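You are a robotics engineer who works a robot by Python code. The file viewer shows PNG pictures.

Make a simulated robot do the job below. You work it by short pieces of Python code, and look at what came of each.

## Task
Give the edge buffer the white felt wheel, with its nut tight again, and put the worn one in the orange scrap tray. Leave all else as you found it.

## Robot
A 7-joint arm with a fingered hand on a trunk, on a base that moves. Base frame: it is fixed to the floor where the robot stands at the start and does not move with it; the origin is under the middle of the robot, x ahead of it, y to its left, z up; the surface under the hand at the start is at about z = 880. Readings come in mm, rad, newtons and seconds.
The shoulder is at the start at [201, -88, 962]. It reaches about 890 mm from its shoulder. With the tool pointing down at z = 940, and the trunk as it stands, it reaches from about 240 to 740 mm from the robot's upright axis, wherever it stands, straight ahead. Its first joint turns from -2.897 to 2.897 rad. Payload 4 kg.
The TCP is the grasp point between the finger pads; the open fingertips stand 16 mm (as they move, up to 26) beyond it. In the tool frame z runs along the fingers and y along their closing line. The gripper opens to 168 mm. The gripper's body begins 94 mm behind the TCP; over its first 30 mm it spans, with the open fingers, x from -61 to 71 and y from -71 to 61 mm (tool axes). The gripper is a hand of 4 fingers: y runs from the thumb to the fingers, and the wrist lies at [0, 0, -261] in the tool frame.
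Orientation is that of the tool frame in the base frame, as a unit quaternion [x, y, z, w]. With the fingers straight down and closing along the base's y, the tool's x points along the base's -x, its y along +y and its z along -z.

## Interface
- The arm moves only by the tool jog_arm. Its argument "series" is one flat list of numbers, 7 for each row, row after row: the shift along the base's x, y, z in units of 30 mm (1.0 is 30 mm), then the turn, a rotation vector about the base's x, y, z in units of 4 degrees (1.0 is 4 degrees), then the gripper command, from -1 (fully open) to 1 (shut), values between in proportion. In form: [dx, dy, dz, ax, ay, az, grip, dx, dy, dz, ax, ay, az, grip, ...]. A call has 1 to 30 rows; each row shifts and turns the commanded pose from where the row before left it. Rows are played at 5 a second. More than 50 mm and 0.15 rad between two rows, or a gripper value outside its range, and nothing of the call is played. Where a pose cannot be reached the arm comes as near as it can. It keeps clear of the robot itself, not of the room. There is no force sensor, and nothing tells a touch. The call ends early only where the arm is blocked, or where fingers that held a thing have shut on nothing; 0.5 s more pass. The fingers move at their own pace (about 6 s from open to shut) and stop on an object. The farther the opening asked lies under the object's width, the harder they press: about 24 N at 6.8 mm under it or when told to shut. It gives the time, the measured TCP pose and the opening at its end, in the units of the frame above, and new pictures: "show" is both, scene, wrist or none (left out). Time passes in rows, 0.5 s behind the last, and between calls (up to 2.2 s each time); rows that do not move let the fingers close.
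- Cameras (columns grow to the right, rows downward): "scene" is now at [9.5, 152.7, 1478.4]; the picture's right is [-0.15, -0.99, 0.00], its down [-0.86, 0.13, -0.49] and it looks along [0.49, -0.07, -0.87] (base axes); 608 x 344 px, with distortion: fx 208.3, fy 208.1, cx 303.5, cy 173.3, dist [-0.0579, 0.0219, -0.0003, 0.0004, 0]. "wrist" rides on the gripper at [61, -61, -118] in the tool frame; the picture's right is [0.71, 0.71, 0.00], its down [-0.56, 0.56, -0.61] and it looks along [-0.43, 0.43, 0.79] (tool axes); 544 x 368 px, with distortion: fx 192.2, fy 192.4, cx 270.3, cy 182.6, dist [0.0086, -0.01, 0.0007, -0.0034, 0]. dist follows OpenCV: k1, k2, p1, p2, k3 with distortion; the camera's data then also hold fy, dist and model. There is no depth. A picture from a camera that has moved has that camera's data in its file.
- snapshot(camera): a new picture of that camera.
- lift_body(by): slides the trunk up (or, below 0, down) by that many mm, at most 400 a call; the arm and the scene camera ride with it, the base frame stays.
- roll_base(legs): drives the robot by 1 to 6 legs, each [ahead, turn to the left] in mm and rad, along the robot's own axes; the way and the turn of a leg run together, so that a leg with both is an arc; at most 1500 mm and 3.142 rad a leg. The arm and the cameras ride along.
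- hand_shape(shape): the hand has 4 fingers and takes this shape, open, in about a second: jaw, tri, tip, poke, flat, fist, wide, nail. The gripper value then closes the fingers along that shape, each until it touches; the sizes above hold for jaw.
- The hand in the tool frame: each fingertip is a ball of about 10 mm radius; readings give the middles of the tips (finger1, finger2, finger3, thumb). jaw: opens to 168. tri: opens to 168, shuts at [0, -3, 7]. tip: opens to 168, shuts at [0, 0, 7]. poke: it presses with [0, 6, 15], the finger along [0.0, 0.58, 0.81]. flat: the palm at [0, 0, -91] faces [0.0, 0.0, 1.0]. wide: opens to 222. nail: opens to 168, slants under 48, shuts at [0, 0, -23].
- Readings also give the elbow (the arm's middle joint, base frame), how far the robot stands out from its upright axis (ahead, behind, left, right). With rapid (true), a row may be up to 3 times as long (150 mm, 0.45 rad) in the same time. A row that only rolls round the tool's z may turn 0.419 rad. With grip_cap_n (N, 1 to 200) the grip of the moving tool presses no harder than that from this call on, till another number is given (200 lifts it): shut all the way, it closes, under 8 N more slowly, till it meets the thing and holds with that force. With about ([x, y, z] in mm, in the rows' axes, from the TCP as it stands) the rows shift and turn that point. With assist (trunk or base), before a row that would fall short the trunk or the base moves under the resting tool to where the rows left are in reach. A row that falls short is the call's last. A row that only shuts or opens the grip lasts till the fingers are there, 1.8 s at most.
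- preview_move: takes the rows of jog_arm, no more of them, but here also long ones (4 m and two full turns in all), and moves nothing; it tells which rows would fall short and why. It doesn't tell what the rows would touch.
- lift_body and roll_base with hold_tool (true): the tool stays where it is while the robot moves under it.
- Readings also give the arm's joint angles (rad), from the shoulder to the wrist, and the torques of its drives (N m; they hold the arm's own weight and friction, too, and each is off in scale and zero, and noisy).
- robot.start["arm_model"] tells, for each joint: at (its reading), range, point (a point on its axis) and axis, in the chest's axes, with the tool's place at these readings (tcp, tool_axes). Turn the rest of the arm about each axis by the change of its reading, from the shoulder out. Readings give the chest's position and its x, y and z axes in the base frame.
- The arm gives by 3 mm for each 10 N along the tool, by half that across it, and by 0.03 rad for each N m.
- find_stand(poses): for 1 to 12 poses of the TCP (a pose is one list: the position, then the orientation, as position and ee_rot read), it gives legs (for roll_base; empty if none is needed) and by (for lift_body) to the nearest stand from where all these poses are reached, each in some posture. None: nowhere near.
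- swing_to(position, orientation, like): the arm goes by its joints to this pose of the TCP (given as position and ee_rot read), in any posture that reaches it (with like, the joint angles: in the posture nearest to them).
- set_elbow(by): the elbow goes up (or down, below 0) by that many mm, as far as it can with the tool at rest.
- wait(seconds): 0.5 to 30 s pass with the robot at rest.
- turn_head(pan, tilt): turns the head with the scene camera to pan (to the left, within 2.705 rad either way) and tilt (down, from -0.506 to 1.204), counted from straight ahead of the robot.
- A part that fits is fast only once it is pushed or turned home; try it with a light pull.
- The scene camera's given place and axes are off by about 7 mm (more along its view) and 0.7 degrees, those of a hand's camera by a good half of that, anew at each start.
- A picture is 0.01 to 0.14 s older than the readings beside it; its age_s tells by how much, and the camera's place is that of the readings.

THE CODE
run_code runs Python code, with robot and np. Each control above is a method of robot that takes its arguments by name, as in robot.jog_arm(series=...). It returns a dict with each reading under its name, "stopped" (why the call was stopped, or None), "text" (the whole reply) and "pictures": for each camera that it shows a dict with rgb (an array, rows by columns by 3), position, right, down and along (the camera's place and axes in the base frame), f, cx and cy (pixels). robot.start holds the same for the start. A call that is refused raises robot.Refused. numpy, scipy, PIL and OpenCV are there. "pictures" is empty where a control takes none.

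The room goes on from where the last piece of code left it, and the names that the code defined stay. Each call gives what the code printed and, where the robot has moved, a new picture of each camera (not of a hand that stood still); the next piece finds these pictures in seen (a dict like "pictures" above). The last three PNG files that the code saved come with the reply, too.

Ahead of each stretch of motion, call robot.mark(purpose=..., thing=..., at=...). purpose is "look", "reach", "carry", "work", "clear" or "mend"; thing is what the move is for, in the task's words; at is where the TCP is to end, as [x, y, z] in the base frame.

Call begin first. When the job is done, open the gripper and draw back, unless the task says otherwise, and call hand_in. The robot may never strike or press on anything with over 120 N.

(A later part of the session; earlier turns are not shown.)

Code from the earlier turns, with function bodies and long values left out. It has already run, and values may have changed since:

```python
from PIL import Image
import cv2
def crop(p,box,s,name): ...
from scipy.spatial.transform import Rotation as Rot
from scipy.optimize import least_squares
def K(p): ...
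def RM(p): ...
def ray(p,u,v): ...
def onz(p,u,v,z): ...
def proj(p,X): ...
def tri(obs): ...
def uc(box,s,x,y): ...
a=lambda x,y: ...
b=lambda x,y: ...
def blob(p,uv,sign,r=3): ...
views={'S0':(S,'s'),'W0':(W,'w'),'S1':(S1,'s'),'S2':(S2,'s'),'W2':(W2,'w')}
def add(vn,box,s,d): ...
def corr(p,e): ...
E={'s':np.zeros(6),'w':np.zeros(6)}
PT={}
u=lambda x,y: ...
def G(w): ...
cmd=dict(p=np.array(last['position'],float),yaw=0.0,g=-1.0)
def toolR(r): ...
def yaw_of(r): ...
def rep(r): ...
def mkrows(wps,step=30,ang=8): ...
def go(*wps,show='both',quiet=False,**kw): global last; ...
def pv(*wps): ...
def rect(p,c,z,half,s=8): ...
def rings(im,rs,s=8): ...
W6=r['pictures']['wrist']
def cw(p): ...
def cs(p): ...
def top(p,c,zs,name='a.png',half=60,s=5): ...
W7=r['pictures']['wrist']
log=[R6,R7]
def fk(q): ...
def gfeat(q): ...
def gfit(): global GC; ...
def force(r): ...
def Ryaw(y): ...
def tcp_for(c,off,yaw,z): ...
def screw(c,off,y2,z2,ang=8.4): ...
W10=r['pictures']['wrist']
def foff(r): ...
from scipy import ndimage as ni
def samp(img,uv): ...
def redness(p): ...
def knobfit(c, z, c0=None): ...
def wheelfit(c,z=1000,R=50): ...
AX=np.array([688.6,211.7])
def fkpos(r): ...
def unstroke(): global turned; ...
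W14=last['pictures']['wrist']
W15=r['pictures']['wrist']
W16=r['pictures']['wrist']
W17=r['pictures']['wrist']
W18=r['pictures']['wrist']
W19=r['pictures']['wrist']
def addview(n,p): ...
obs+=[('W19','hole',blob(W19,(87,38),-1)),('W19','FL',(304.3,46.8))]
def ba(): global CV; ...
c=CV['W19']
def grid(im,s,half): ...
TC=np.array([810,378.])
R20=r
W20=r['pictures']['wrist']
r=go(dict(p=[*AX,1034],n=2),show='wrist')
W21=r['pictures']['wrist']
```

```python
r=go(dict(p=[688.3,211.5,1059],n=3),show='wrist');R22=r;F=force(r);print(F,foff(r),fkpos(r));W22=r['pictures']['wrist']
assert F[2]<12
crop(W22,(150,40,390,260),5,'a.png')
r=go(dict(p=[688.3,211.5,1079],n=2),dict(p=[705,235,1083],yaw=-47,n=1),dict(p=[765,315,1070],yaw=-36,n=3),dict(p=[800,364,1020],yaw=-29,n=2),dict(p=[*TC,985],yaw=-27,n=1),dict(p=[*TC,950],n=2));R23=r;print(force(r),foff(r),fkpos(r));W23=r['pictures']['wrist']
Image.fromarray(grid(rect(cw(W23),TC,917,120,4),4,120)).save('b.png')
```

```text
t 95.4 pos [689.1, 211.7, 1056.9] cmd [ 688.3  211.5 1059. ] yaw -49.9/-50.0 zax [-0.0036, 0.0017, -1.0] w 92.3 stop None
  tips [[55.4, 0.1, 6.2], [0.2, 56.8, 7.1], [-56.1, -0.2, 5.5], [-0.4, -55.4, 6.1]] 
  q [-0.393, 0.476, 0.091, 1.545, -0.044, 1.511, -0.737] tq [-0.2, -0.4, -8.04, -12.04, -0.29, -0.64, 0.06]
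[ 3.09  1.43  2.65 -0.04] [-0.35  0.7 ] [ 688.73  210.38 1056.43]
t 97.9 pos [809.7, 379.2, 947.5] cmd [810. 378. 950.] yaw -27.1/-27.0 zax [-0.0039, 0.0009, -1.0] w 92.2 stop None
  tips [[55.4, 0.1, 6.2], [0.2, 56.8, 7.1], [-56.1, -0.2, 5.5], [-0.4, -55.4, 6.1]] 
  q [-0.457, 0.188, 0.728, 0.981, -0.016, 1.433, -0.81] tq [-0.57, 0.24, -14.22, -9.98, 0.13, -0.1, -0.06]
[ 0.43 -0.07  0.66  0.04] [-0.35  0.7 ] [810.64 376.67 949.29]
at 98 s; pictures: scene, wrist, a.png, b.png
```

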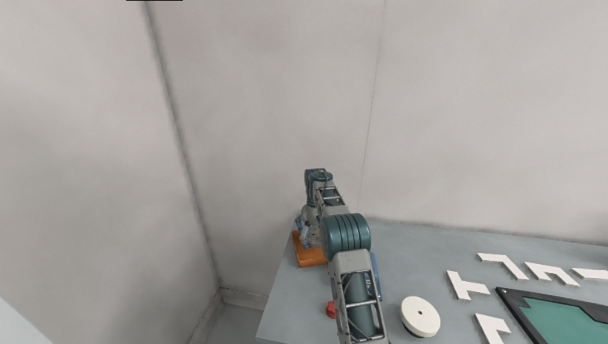

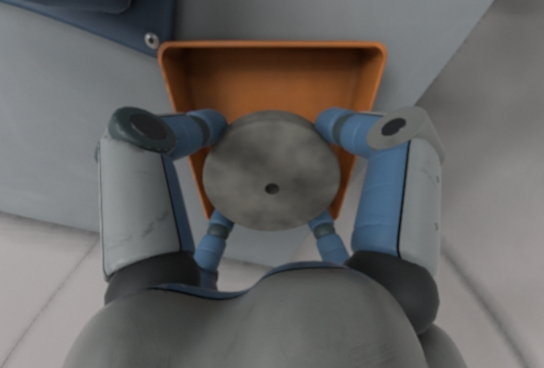

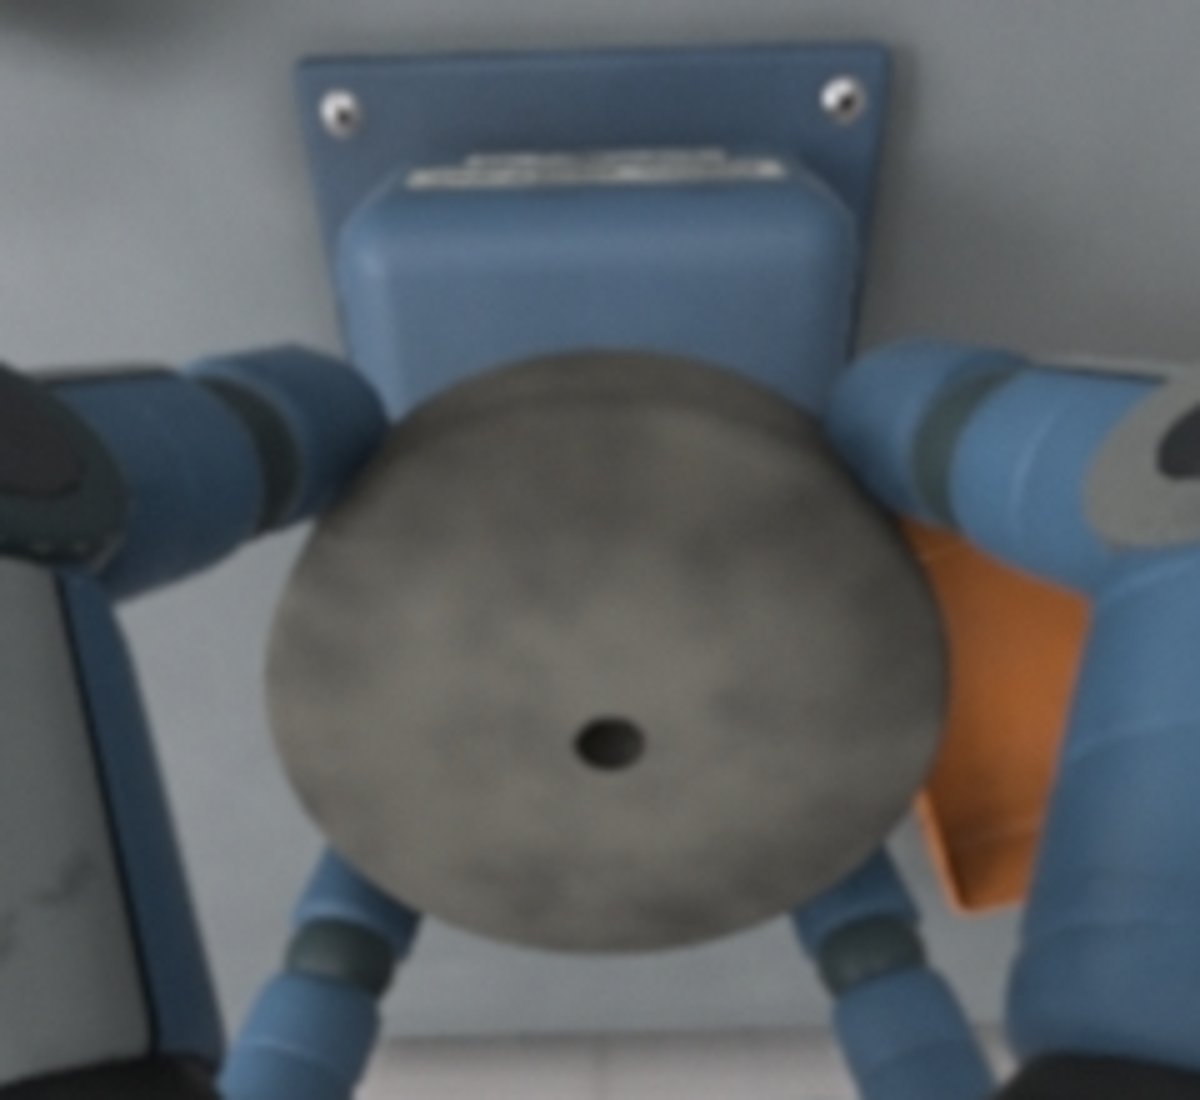

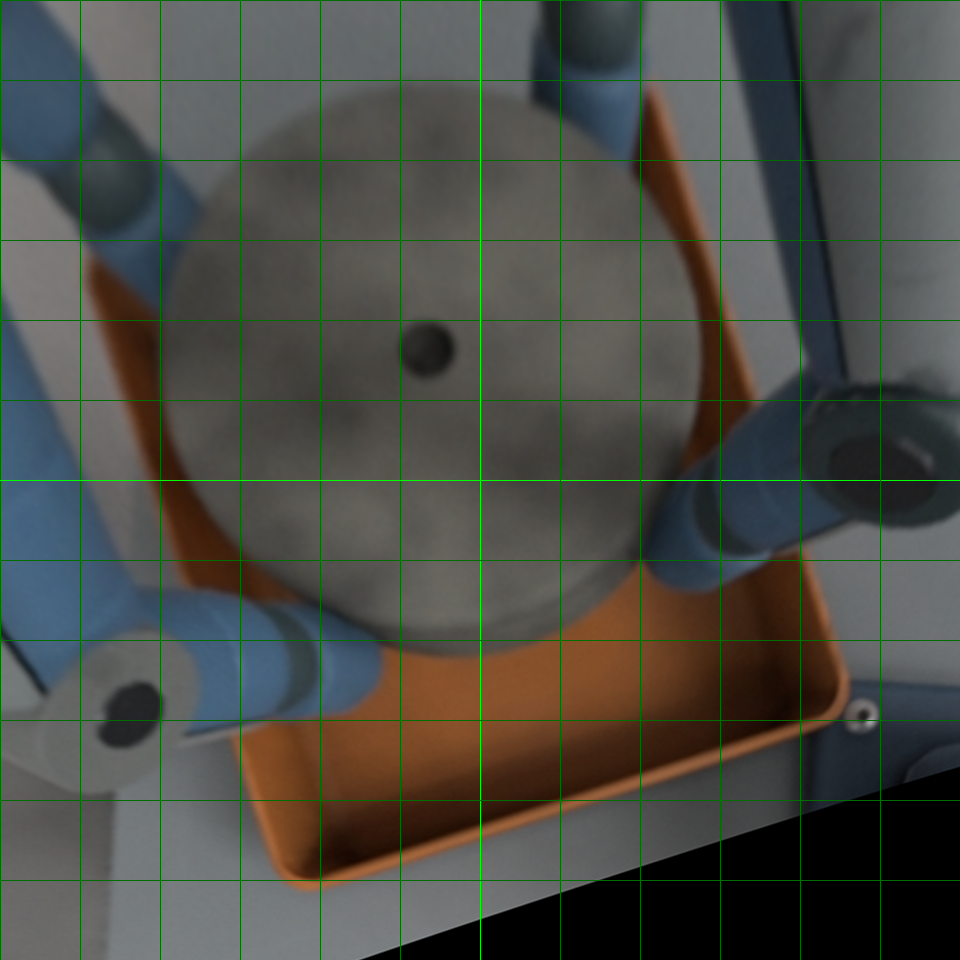

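```python
TC=np.array([808.5,379.5])
r=go(dict(p=[*TC,915],n=2),dict(p=[*TC,900],n=2),show='wrist');F=force(r);print(F,fkpos(r))
for i in range(3):
    if F[2]<-1.5: break
    r=go(dict(p=cmd['p']-[0,0,3],n=1),show='wrist',quiet=True);F=force(r);print(cmd['p'],r['position'],F,fkpos(r))
W24=r['pictures']['wrist'];crop(W24,(100,30,440,290),4,'a.png')
```

```text
t 99.2 pos [808.2, 380.8, 901.1] cmd [808.5 379.5 900. ] yaw -27.1/-27.0 zax [0.0009, 0.0039, -1.0] w 92.2 stop None
  tips [[56.2, 0.2, 5.3], [0.2, 56.8, 7.1], [-56.1, -0.2, 5.5], [-0.4, -55.4, 6.1]] 
  q [-0.471, 0.204, 0.747, 1.115, -0.012, 1.276, -0.815] tq [0.17, -0.06, -11.24, -7.87, -0.15, 0.02, 0.01]
[-0.11  0.22 -5.48  0.  ] [810.17 377.92 901.48]
at 99 s; pictures: scene, wrist, a.png
```

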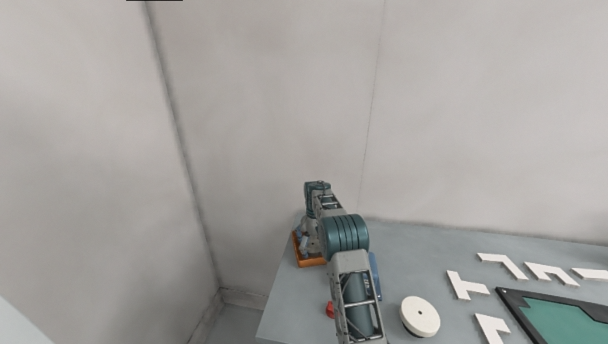

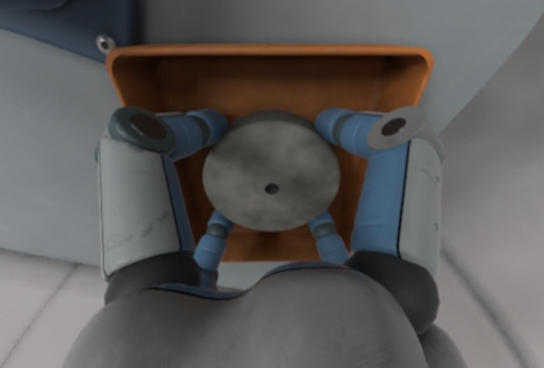

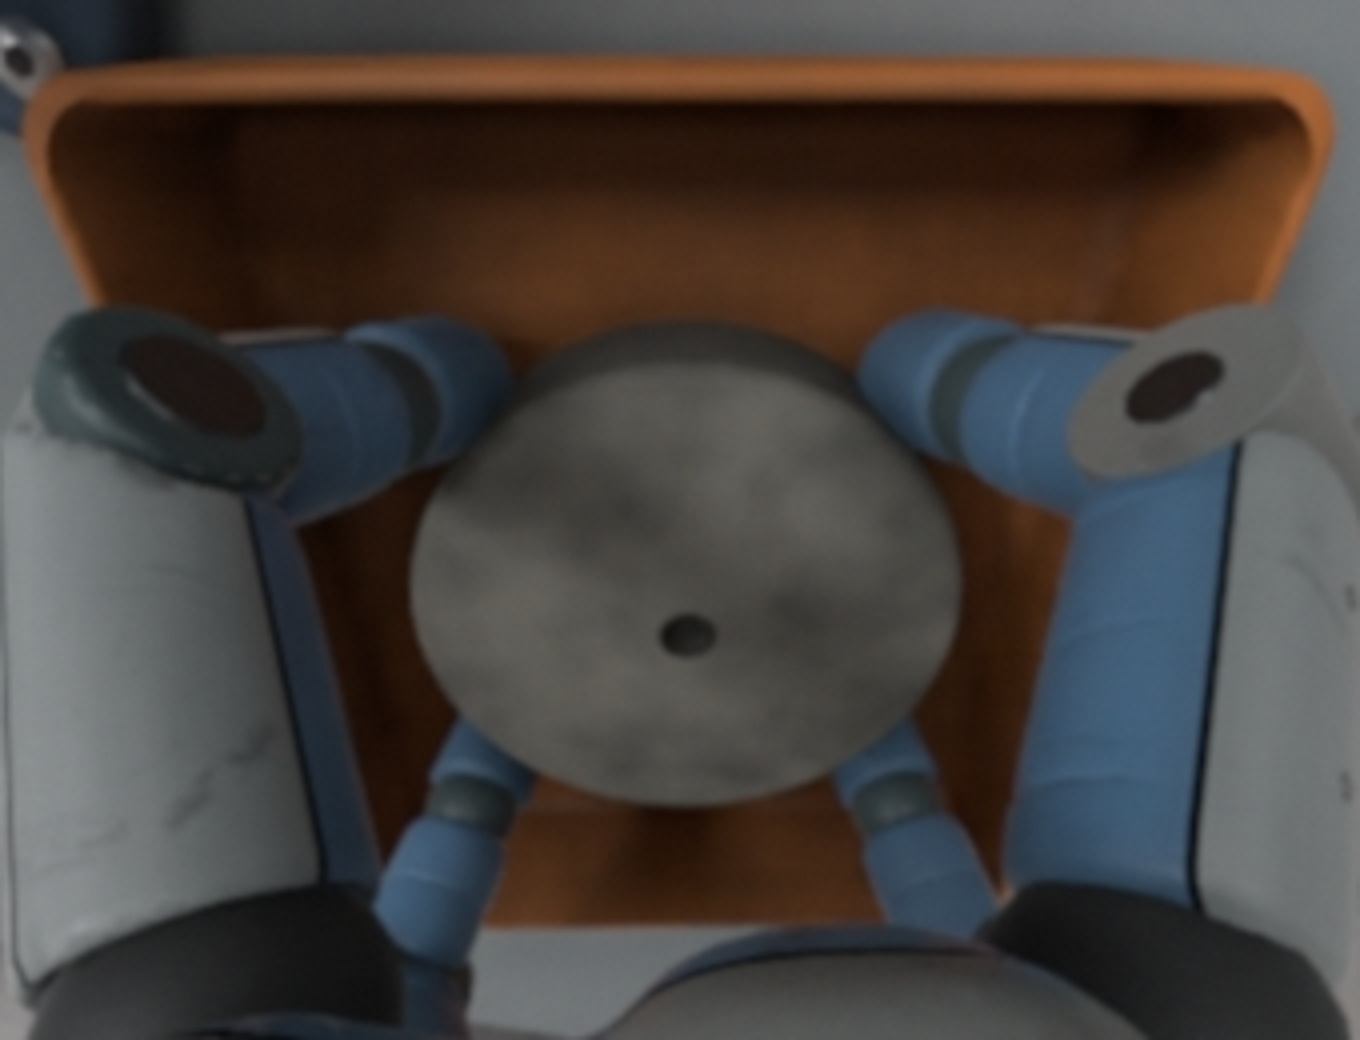

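```python
robot.mark(purpose='clear',thing='worn wheel',at=[*TC,975])
r=go(dict(p=[*TC,903],g=G(110),n=1),dict(n=1),dict(p=[*TC,940],n=2),dict(p=[*TC,980],g=G(124),n=1),show='wrist');W25=r['pictures']['wrist']
WP=PT['hole'][:2].copy()
robot.mark(purpose='reach',thing='white felt wheel',at=[*WP,933])
r=go(dict(p=[800,366,1022],yaw=-29,n=1),dict(p=[765,315,1080],yaw=-33,n=2),dict(p=[615,135,1082],yaw=-45,n=5),dict(p=[562,75,1040],yaw=-49,n=2),dict(p=[*WP,1005],yaw=-50,n=1),dict(p=[*WP,970],n=2));R26=r;W26=r['pictures']['wrist'];S26=r['pictures']['scene']
uv=blob(W26,proj(cw(W26),PT['hole'])[0],-1);print(uv,onz(cw(W26),*uv,938.5),fkpos(r))
top(W26,WP,((938.5,[5,50]),),s=7)
crop(S26,(280,215,400,335),9,'b.png')
crop(W25,(100,30,440,290),3,'c.png')
```

```text
t 100.7 pos [807.8, 380.1, 979.0] cmd [808.5 379.5 980. ] yaw -27.1/-27.0 zax [0.0005, 0.0019, -1.0] w 121.9 stop None
  tips [[71.0, 0.0, 7.4], [0.1, 70.9, 6.9], [-70.5, 0.3, 6.7], [0.2, -70.8, 6.3]] 
  q [-0.433, 0.154, 0.721, 0.89, -0.035, 1.531, -0.784] tq [0.49, 0.23, -13.45, -10.3, -0.06, 0.07, 0.05]
t 103.7 pos [550.4, 59.5, 967.1] cmd [549.37  59.35 970.  ] yaw -50.1/-50.0 zax [0.0, 0.0, -1.0] w 122.0 stop None
  tips [[71.0, 0.0, 7.4], [0.1, 70.9, 6.9], [-70.5, 0.3, 6.7], [0.2, -70.8, 6.3]] 
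  q [-0.093, 0.684, -0.311, 2.269, -0.005, 1.183, -1.281] tq [-0.48, -0.05, -3.62, -9.44, 0.14, -0.06, -0.06]
(np.float64(268.62661737523104), np.float64(159.16820702402958)) [548.86  56.29 938.5 ] [549.14  57.88 967.14]
at 104 s; pictures: scene, wrist, a.png, b.png, c.png
```

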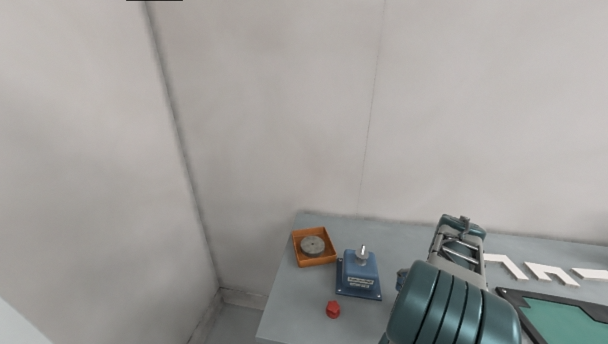

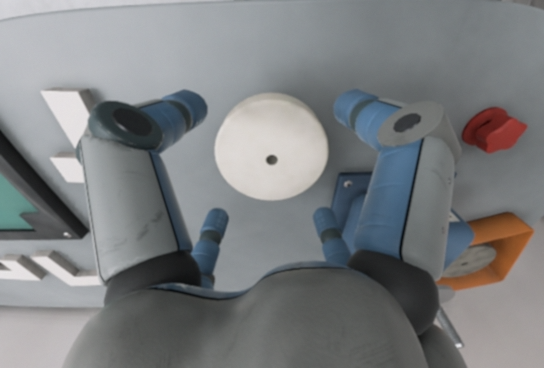

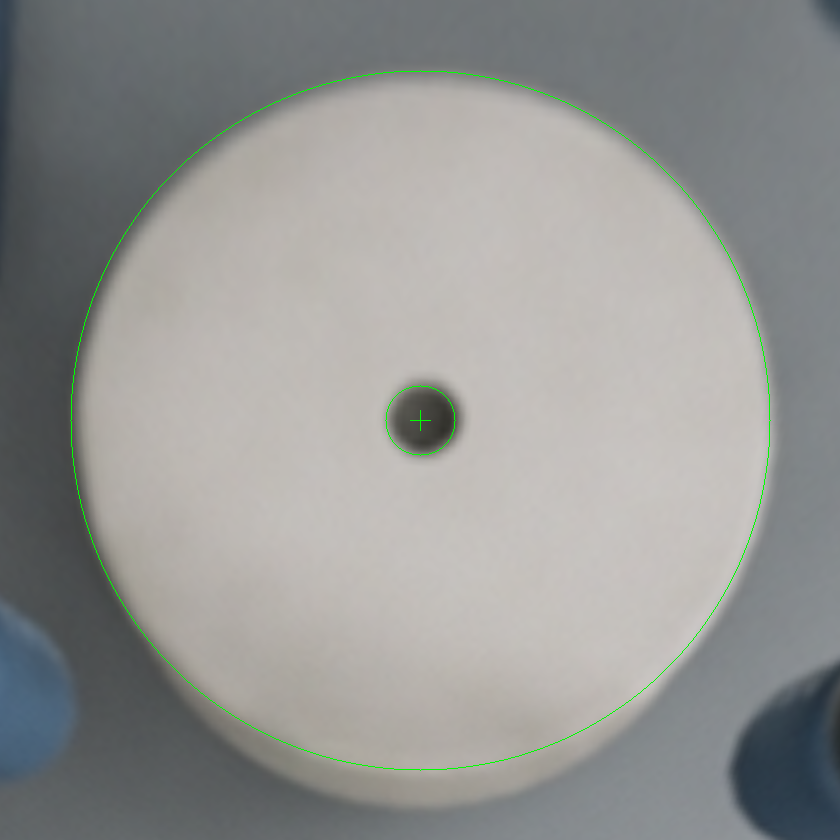

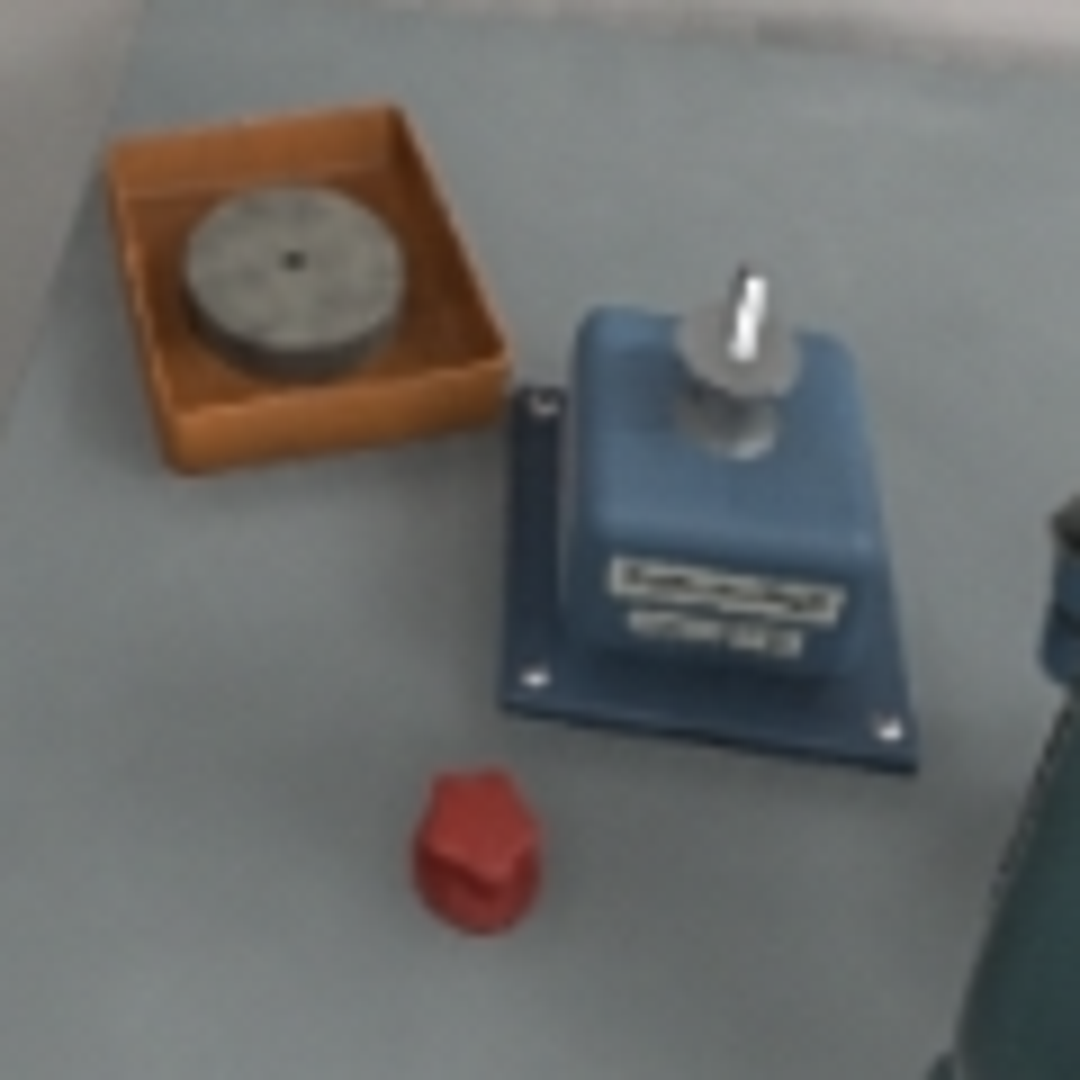

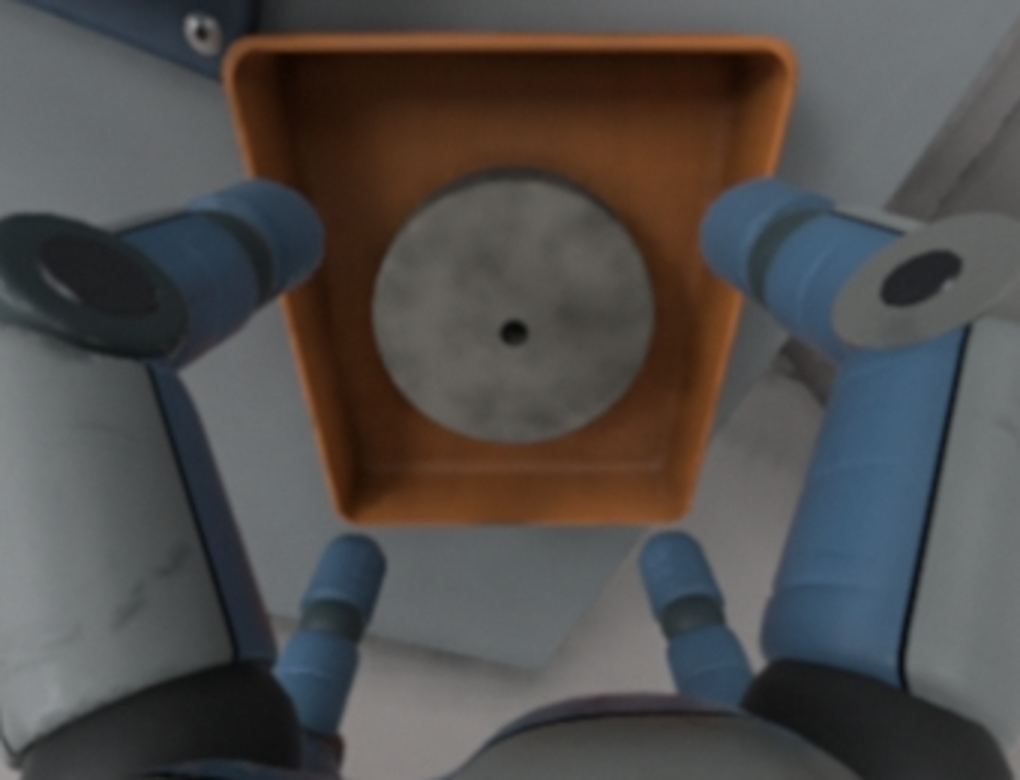

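```python
WP=np.array([549.2,58.4])
r=go(dict(p=[*WP,931],g=G(114),n=3),dict(g=1,n=1),dict(n=1),show='wrist');R27=r;print(force(r),foff(r),fkpos(r));W27=r['pictures']['wrist']
robot.mark(purpose='carry',thing='white felt wheel',at=[*AX,1021])
r=go(dict(p=[*WP,941],n=1),dict(p=[*WP,965],n=2),show='wrist');R28=r;print(force(r),foff(r),fkpos(r));W28=r['pictures']['wrist']
crop(W27,(150,40,390,260),5,'a.png');crop(W28,(150,40,390,260),5,'b.png')
```

```text
t 106.2 pos [550.1, 58.1, 928.9] cmd [549.2  58.4 931. ] yaw -50.1/-50.0 zax [0.0018, -0.0008, -1.0] w 92.8 stop None
  tips [[58.6, 0.9, 7.0], [0.0, 54.5, 7.7], [-54.2, 0.1, 6.2], [-0.9, -56.6, 6.2]] 
  q [-0.091, 0.677, -0.255, 2.36, -0.003, 1.033, -1.279] tq [-0.1, 0.14, -3.68, -9.44, 0.03, -0.01, -0.01]
[-0.03 -0.18  1.63  0.01] [ 2.2  -1.05] [550.91  57.5  929.27]
t 107.2 pos [549.4, 60.0, 963.6] cmd [549.2  58.4 965. ] yaw -50.1/-50.0 zax [0.0036, -0.0017, -1.0] w 92.8 stop None
  tips [[58.6, 0.9, 7.0], [0.0, 54.5, 7.7], [-54.2, 0.1, 6.2], [-0.9, -56.6, 6.2]] 
  q [-0.089, 0.674, -0.311, 2.283, -0.003, 1.168, -1.278] tq [0.6, 0.08, -3.21, -10.25, -0.09, 0.0, -0.02]
[ 0.22 -0.26  1.78  0.03] [ 2.2  -1.05] [549.11  58.55 963.24]
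at 107 s; pictures: scene, wrist, a.png, b.png
```

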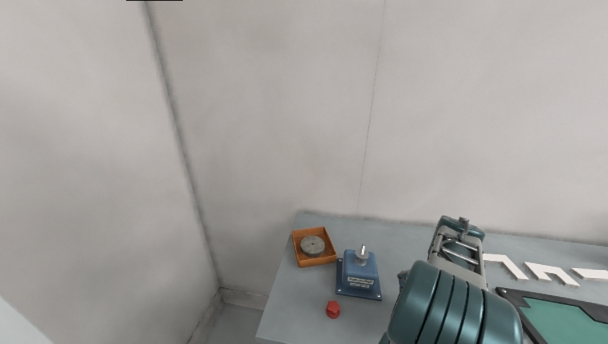

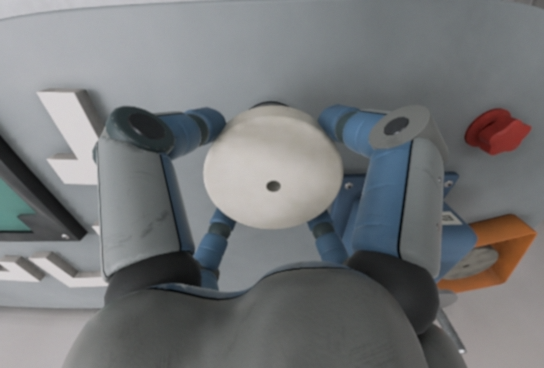

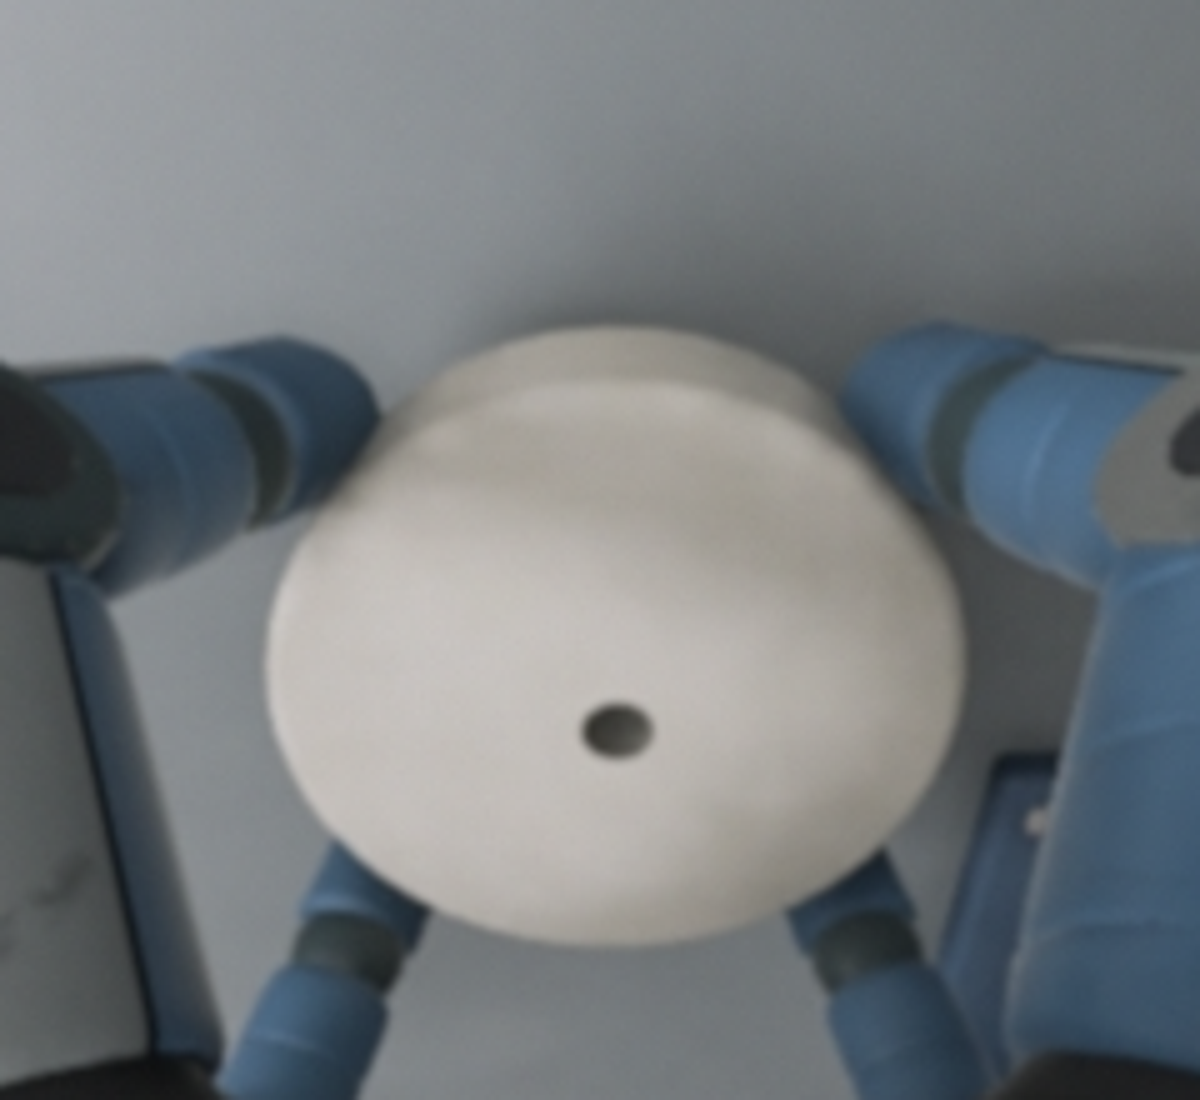

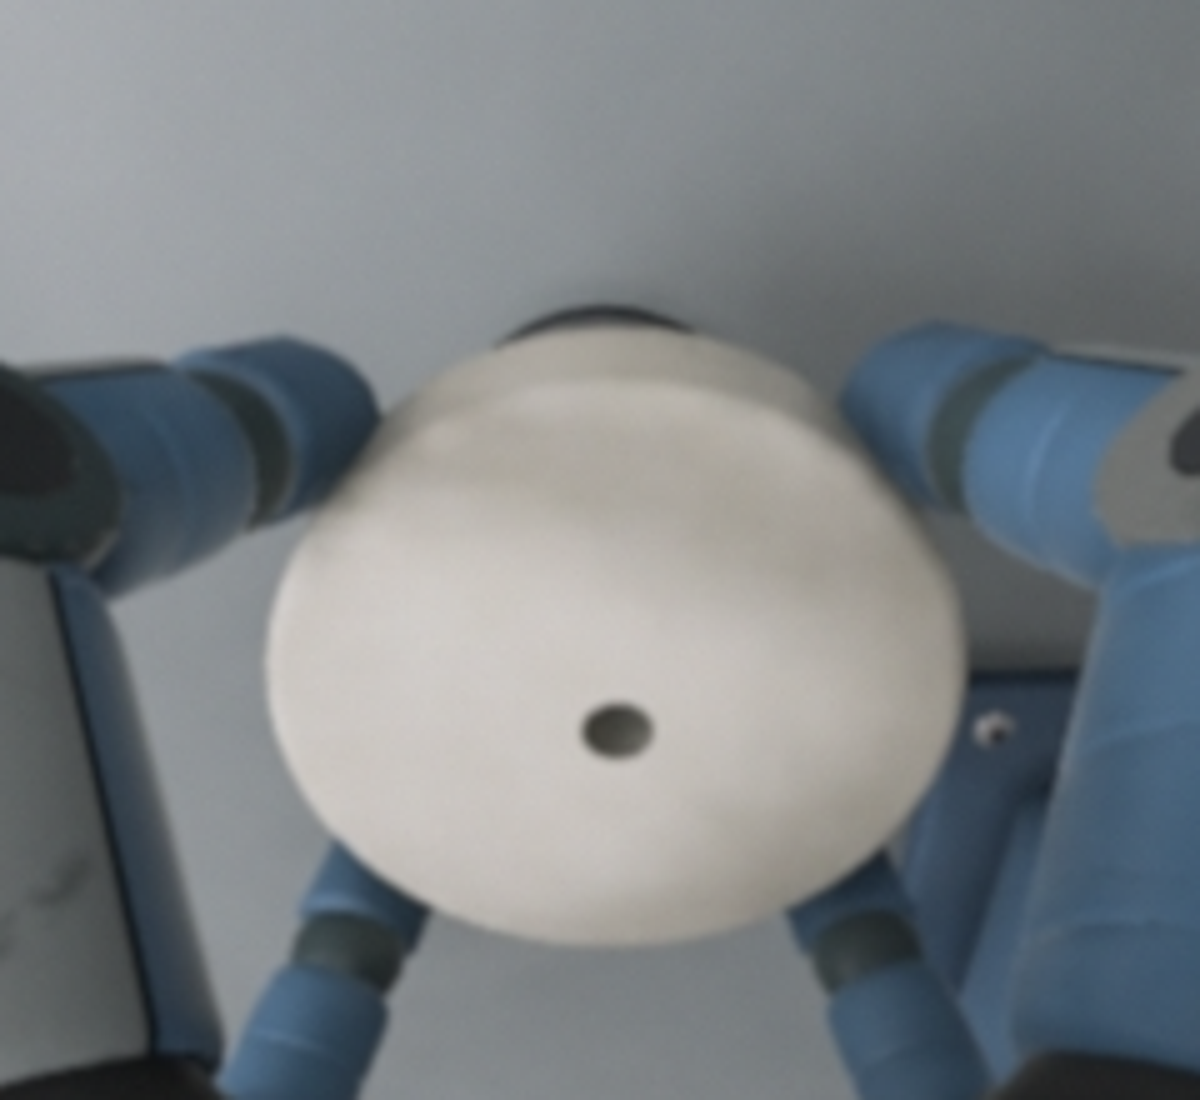

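```python
# wrist camera in a tool-fixed frame with z up (x=-tool x, y=tool y, z=-tool z)
def toolcam(r):
    p=r['pictures']['wrist'];q=dict(p);q.update(TCAM);return q
def _tc(r):
    p=cw(r['pictures']['wrist']);M=np.diag([-1,1,-1.])@toolR(r).T
    return np.array([M@(p['position']-r['position']),M@p['right'],M@p['down'],M@p['along']])
m=np.array([_tc(x) for x in log]);print(m.mean(0),m.std(0)[0]);TCAM=dict(zip(('position','right','down','along'),m.mean(0)))
def circ(c,n,R,an):
    e1=np.cross([0,1,0],n);e1/=np.linalg.norm(e1);e2=np.cross(n,e1);return c+R*(np.outer(np.cos(an),e1)+np.outer(np.sin(an),e2))
def edges(cam,c,n,R,an,rng=3):
    uv=proj(cam,circ(c,n,R,an));t=proj(cam,circ(c,n,R,an+.01))-uv;t/=np.linalg.norm(t,axis=1)[:,None];nn=np.c_[t[:,1],-t[:,0]]
    s=np.arange(-rng-1,rng+1,.1);P=uv[:,None]+nn[:,None]*s[None,:,None]
    g=sum(ni.gaussian_filter1d(samp(cam['rgb'][...,k].astype(float),P),7,axis=1,order=1)**2 for k in range(3))
    g[:,:10]=0;g[:,-10:]=0;k=g.argmax(1);return uv+nn*s[k][:,None],nn,np.sqrt(g.max(1))
def wheelpose(r,x0,R=50):
    cam=toolcam(r);a0=np.radians(-135);x=np.array(x0,float)
    parts=[(0,R,a0+np.radians(np.r_[np.arange(65,296,4)])),(0,5.2,np.radians(np.arange(0,360,15))),(-25,R,a0+np.radians(np.arange(-36,37,4)))]
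    N=lambda x:np.r_[x[3:5],1]/np.linalg.norm(np.r_[x[3:5],1])
    for it in range(4):
        Es=[edges(cam,x[:3]+dz*N(x),N(x),R_,an,4 if it<1 else 2) for dz,R_,an in parts]
        def f(x): return np.concatenate([((proj(cam,circ(x[:3]+dz*N(x),N(x),R_,an))-e[0])*e[1]).sum(1)*np.clip(e[2],0,1) for (dz,R_,an),e in zip(parts,Es)])
        s=least_squares(f,x,loss='soft_l1',f_scale=.2,x_scale=[1,1,1,.01,.01]);x=s.x
    print('top',x[:3],'tilt deg',np.degrees(x[3:]),'bottom',x[:3]-25*N(x),np.median(abs(s.fun)));return x,x[:3]-25*N(x)
xo,bo=wheelpose(R22,[0,0,8,0,0]);wheelpose(R20,[0,0,8,0,0]);xn,bn=wheelpose(R28,[-2,-1,8,0,0])
d=Rot.from_euler('z',-50,degrees=True).apply(bn-bo);print('new - old in base',d)
GOAL=np.array([688.0,211.3])-d[:2];print(GOAL)
r=go(dict(p=[560,72,1025],n=2),dict(p=[595,112,1072],n=2),dict(p=[665,186,1082],n=3),dict(p=[*GOAL,1078],n=2),dict(p=[*GOAL,1070],n=1),show='both');R29=r;W29=r['pictures']['wrist'];print(force(r),fkpos(r))
crop(W29,(150,40,390,260),5,'b.png')
```

```text
[[-62.88 -62.64 118.45]
 [ -0.71   0.71   0.  ]
 [  0.56   0.56   0.61]
 [  0.43   0.43  -0.79]] [1.04 0.66 0.89]
top [0.73 2.33 7.08] tilt deg [0.36 1.14] bottom [  0.57   1.83 -17.91] 0.10615523040703423
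top [1.03 2.14 6.97] tilt deg [0.56 0.44] bottom [  0.78   1.94 -18.02] 0.19728325953482195
top [-2.05  1.01  7.69] tilt deg [0.65 1.32] bottom [ -2.34   0.43 -17.3 ] 0.11450283989099144
new - old in base [-2.94  1.33  0.61]
[690.94 209.97]
t 109.7 pos [689.7, 211.3, 1068.4] cmd [ 690.94  209.97 1070.  ] yaw -50.2/-50.0 zax [-0.0008, -0.0018, -1.0] w 92.8 stop None
  tips [[58.6, 0.9, 7.0], [0.0, 54.5, 7.7], [-53.7, 0.1, 7.3], [-0.9, -56.6, 6.2]] 
  q [-0.349, 0.387, 0.086, 1.51, 0.066, 1.546, -0.799] tq [-0.04, 0.5, -8.14, -9.72, -0.08, -0.1, 0.04]
[ 0.32 -0.22  0.56 -0.03] [ 690.8   209.84 1068.23]
at 110 s; pictures: scene, wrist, b.png
```

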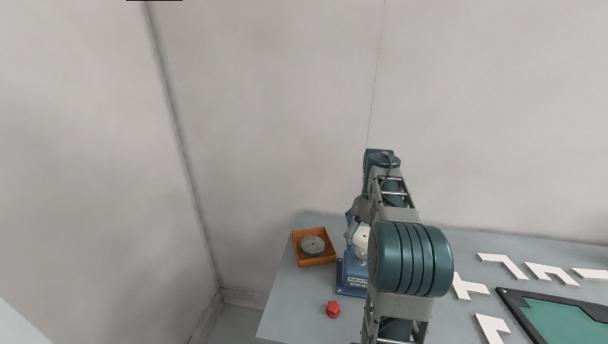

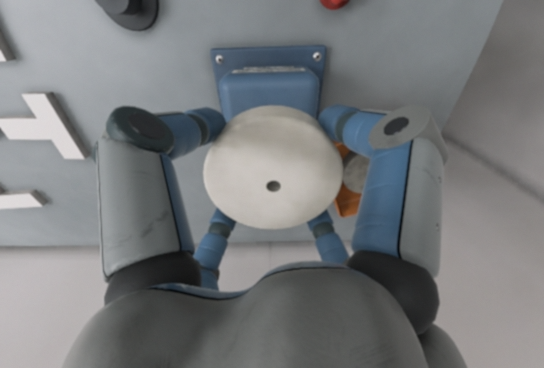

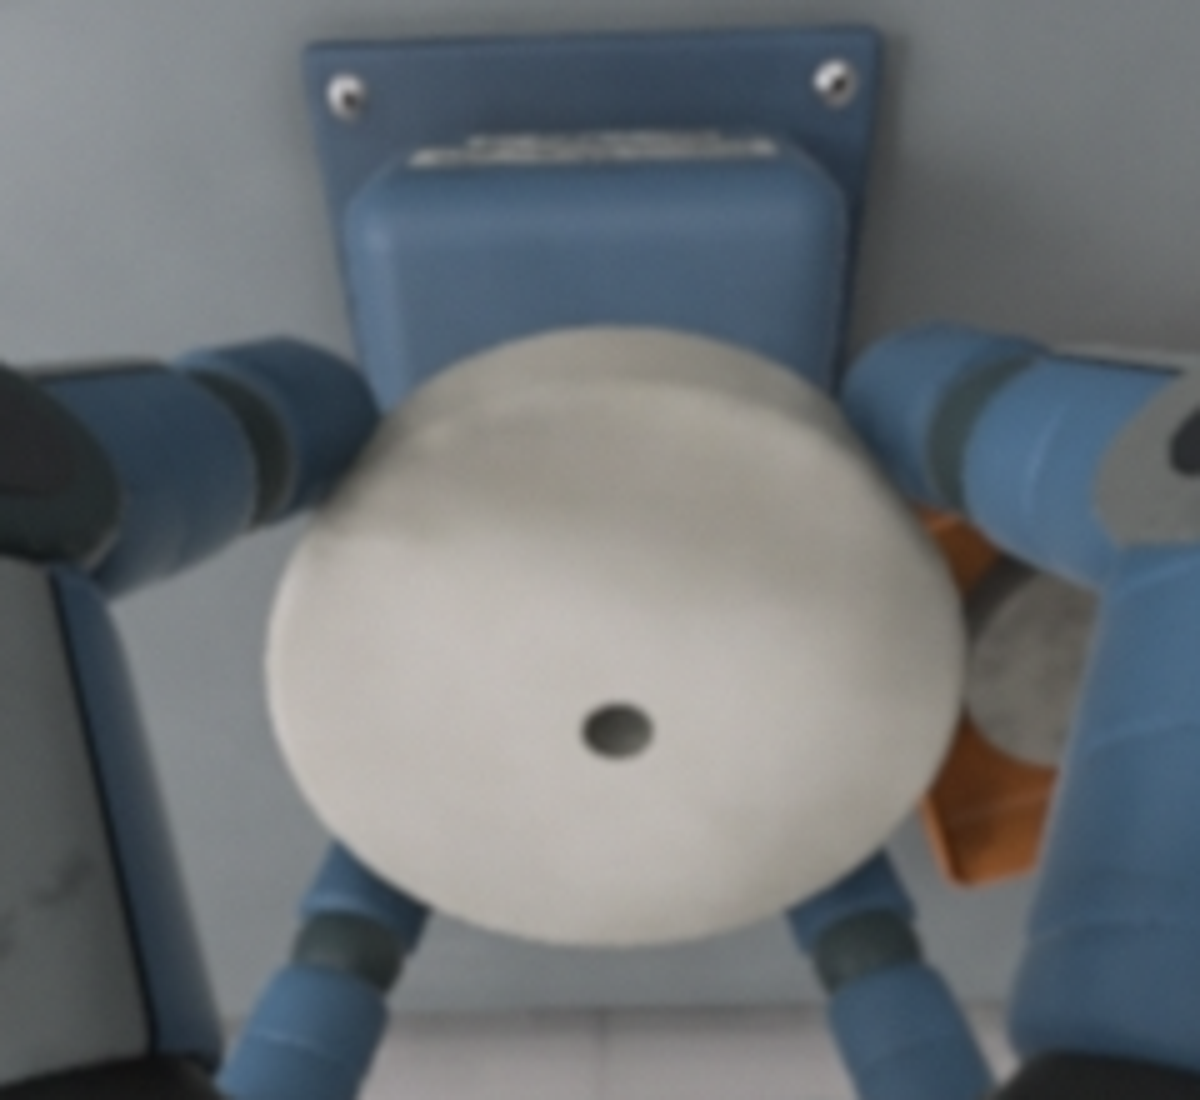

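```python
def camtool(c,X):  # tool-fixed point -> base, given camera c
    return c['position']+RM(c).T@(np.linalg.inv(RM(TCAM)).T@(X-TCAM['position']))
def relpose(ref,new,pts):
    X=np.array([onz(ref,u,v,z) for u,v,z in pts]);U=[]
    for x in X:
        a=rect(ref,x,x[2],16,3).astype(np.float32);b=rect(new,x,x[2],22,3).astype(np.float32)
        m=cv2.matchTemplate(b,a,cv2.TM_CCOEFF_NORMED);j,i=np.unravel_index(m[1:-1,1:-1].argmax(),m[1:-1,1:-1].shape);j+=1;i+=1
        sp=lambda a,b,c:.5*(a-c)/(a-2*b+c)
        dj=j+sp(*m[j-1:j+2,i])-18;di=i+sp(*m[j,i-1:i+2])-18;dx=np.array([-dj/3,-di/3,0]);print(x,dx[:2],round(float(m.max()),3));U.append(proj(new,x+dx)[0])
    U=np.array(U)
    s=least_squares(lambda e:np.r_[((proj(corr(new,e),X)-U)/.15).ravel(),e/[1.5,1.5,1.5,.004,.004,.004]],np.zeros(6),loss='soft_l1',x_scale=[1,1,1,.003,.003,.003])
    print('e',s.x*[1,1,1,57,57,57],s.fun[:-6]*.15);return corr(new,s.x)
ref=cw(W22)
back=lambda u,v,z:(*proj(ref,onz(cw(W29),u,v,z))[0],z)
pts=[back(*q_) for q_ in [(219,59,890),(316,56,890),(233,71,950),(304,69,950),(225,87,968),(24,95,892),(44,95,892),(64,158,892),(87,157,885),(36,203,890)]]
c29=relpose(ref,cw(W29),pts)
xn,bn=wheelpose(R29,xn)
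SP=camtool(ref,bo);print('old',SP,'new',camtool(c29,bn),'unrefined',camtool(cw(W29),bn))
```

```text
[621.46 150.08 890.  ] [-1.13 -1.93] 0.971
[629.11 276.04 890.  ] [-1.19 -1.56] 0.987
[629.62 176.08 950.  ] [-0.8  -2.02] 0.975
[634.37 252.19 950.  ] [-0.64 -0.78] 0.981
[641.12 167.98 968.  ] [-0.75 -1.79] 0.987
[ 636.81 -140.57  892.  ] [-0.51 -2.49] 0.724
[ 640.36 -110.54  892.  ] [-0.96 -2.45] 0.999
[ 741.01 -156.8   892.  ] [-0.79 -2.64] 0.998
[ 746.29 -122.83  885.  ] [-0.75 -2.07] 0.989
[ 838.81 -300.56  890.  ] [-0.4 -2.9] 0.998
e [ 1.61 -0.19  0.86  0.1  -0.01 -0.02] [ 0.1   0.13  0.03  0.18  0.22 -0.06 -0.71 -0.15 -0.02 -0.01 -0.28 -0.23
 -0.02  0.08  0.16  0.06 -0.11  0.05  0.12 -0.05]
top [-2.11  0.97  7.77] tilt deg [0.69 1.38] bottom [ -2.41   0.37 -17.22] 0.10363636028578835
old [ 691.28  211.98 1039.36] new [ 690.19  214.02 1051.  ] unrefined [ 689.43  212.44 1051.65]
at 110 s; pictures: none, as the robot has not moved
```

```python
GOAL=GOAL+[.8,-1.7]
r=go(dict(p=[*GOAL,1068],n=1),dict(p=[*GOAL,1058],n=4),show='wrist');R30=r;F=force(r);print(F,fkpos(r))
if F[2]>-5:
    r=go(dict(p=[*GOAL,1050],n=2),show='wrist');F=force(r);print(F,fkpos(r))
W30=r['pictures']['wrist'];crop(W30,(150,40,390,260),5,'b.png');wheelpose(r,xn)
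```

```text
t 111.3 pos [691.3, 209.0, 1057.1] cmd [ 691.74  208.27 1058.  ] yaw -50.2/-50.0 zax [-0.0008, -0.0018, -1.0] w 92.8 stop None
  tips [[58.6, 0.9, 7.0], [0.0, 54.5, 7.7], [-53.7, 0.1, 7.3], [-0.9, -56.6, 6.2]] 
  q [-0.384, 0.454, 0.094, 1.536, 0.016, 1.511, -0.778] tq [1.06, 0.1, -7.54, -10.83, 0.24, -0.34, -0.05]
[ 1.57 -1.74  0.43  0.04] [ 691.51  207.91 1057.97]
t 112.2 pos [690.1, 209.1, 1048.8] cmd [ 691.74  208.27 1050.  ] yaw -50.1/-50.0 zax [-0.0018, 0.0008, -1.0] w 92.8 stop None
  tips [[59.5, -0.5, 7.4], [0.0, 54.5, 7.7], [-53.0, 0.1, 7.9], [-0.9, -56.6, 6.2]] 
  q [-0.384, 0.459, 0.096, 1.564, 0.005, 1.485, -0.777] tq [2.41, 1.24, -7.78, -10.5, 0.34, -0.82, 0.03]
[ 2.97 -4.01 -0.29 -0.02] [ 691.37  207.14 1049.2 ]
top [-2.38  0.93  7.94] tilt deg [0.74 1.44] bottom [ -2.71   0.31 -17.05] 0.10202190438066885
at 112 s; pictures: scene, wrist, b.png
```

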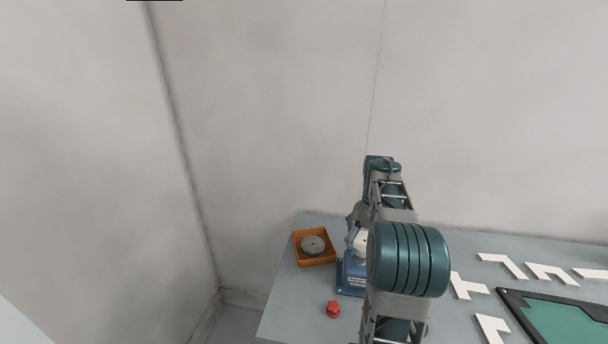

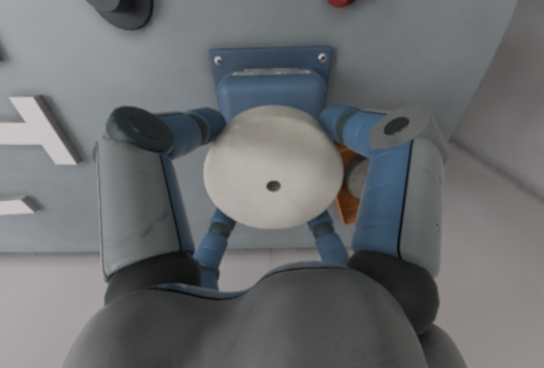

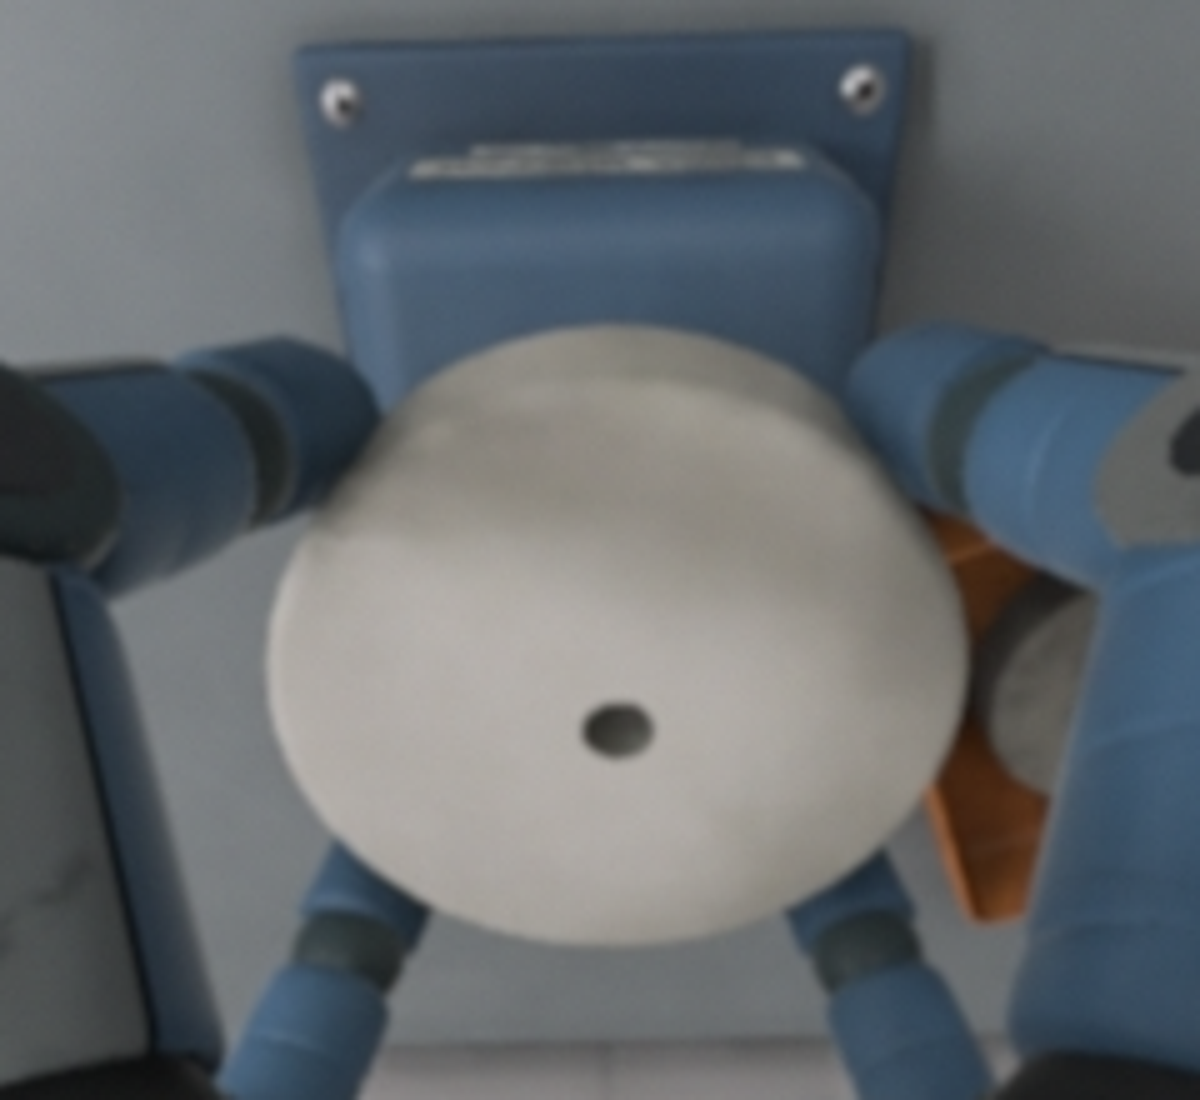

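```python
GOAL=GOAL+[-.6,.9]
r=go(dict(p=[*GOAL,1044],n=1),dict(p=[*GOAL,1027],n=2),dict(p=[*GOAL,1019],n=2),show='wrist');R31=r;F=force(r);print(F,fkpos(r))
W31=r['pictures']['wrist'];crop(W31,(150,60,390,280),5,'b.png')
top(W28,[565,300],((880,[20]),(905,[16,20])),half=40,s=7)
```

```text
t 113.8 pos [690.4, 210.6, 1017.5] cmd [ 691.14  209.17 1019.  ] yaw -50.2/-50.0 zax [0.0045, 0.0001, -1.0] w 92.8 stop None
  tips [[57.9, -0.7, 7.1], [0.0, 54.5, 7.7], [-53.1, -0.1, 6.2], [-0.9, -56.6, 6.2]] 
  q [-0.396, 0.475, 0.094, 1.669, 0.002, 1.375, -0.771] tq [-0.31, 0.12, -7.22, -8.48, -0.22, -0.13, 0.05]
[ 0.43  0.87 -3.05 -0.04] [ 691.37  207.76 1019.6 ]
at 114 s; pictures: scene, wrist, b.png, a.png
```

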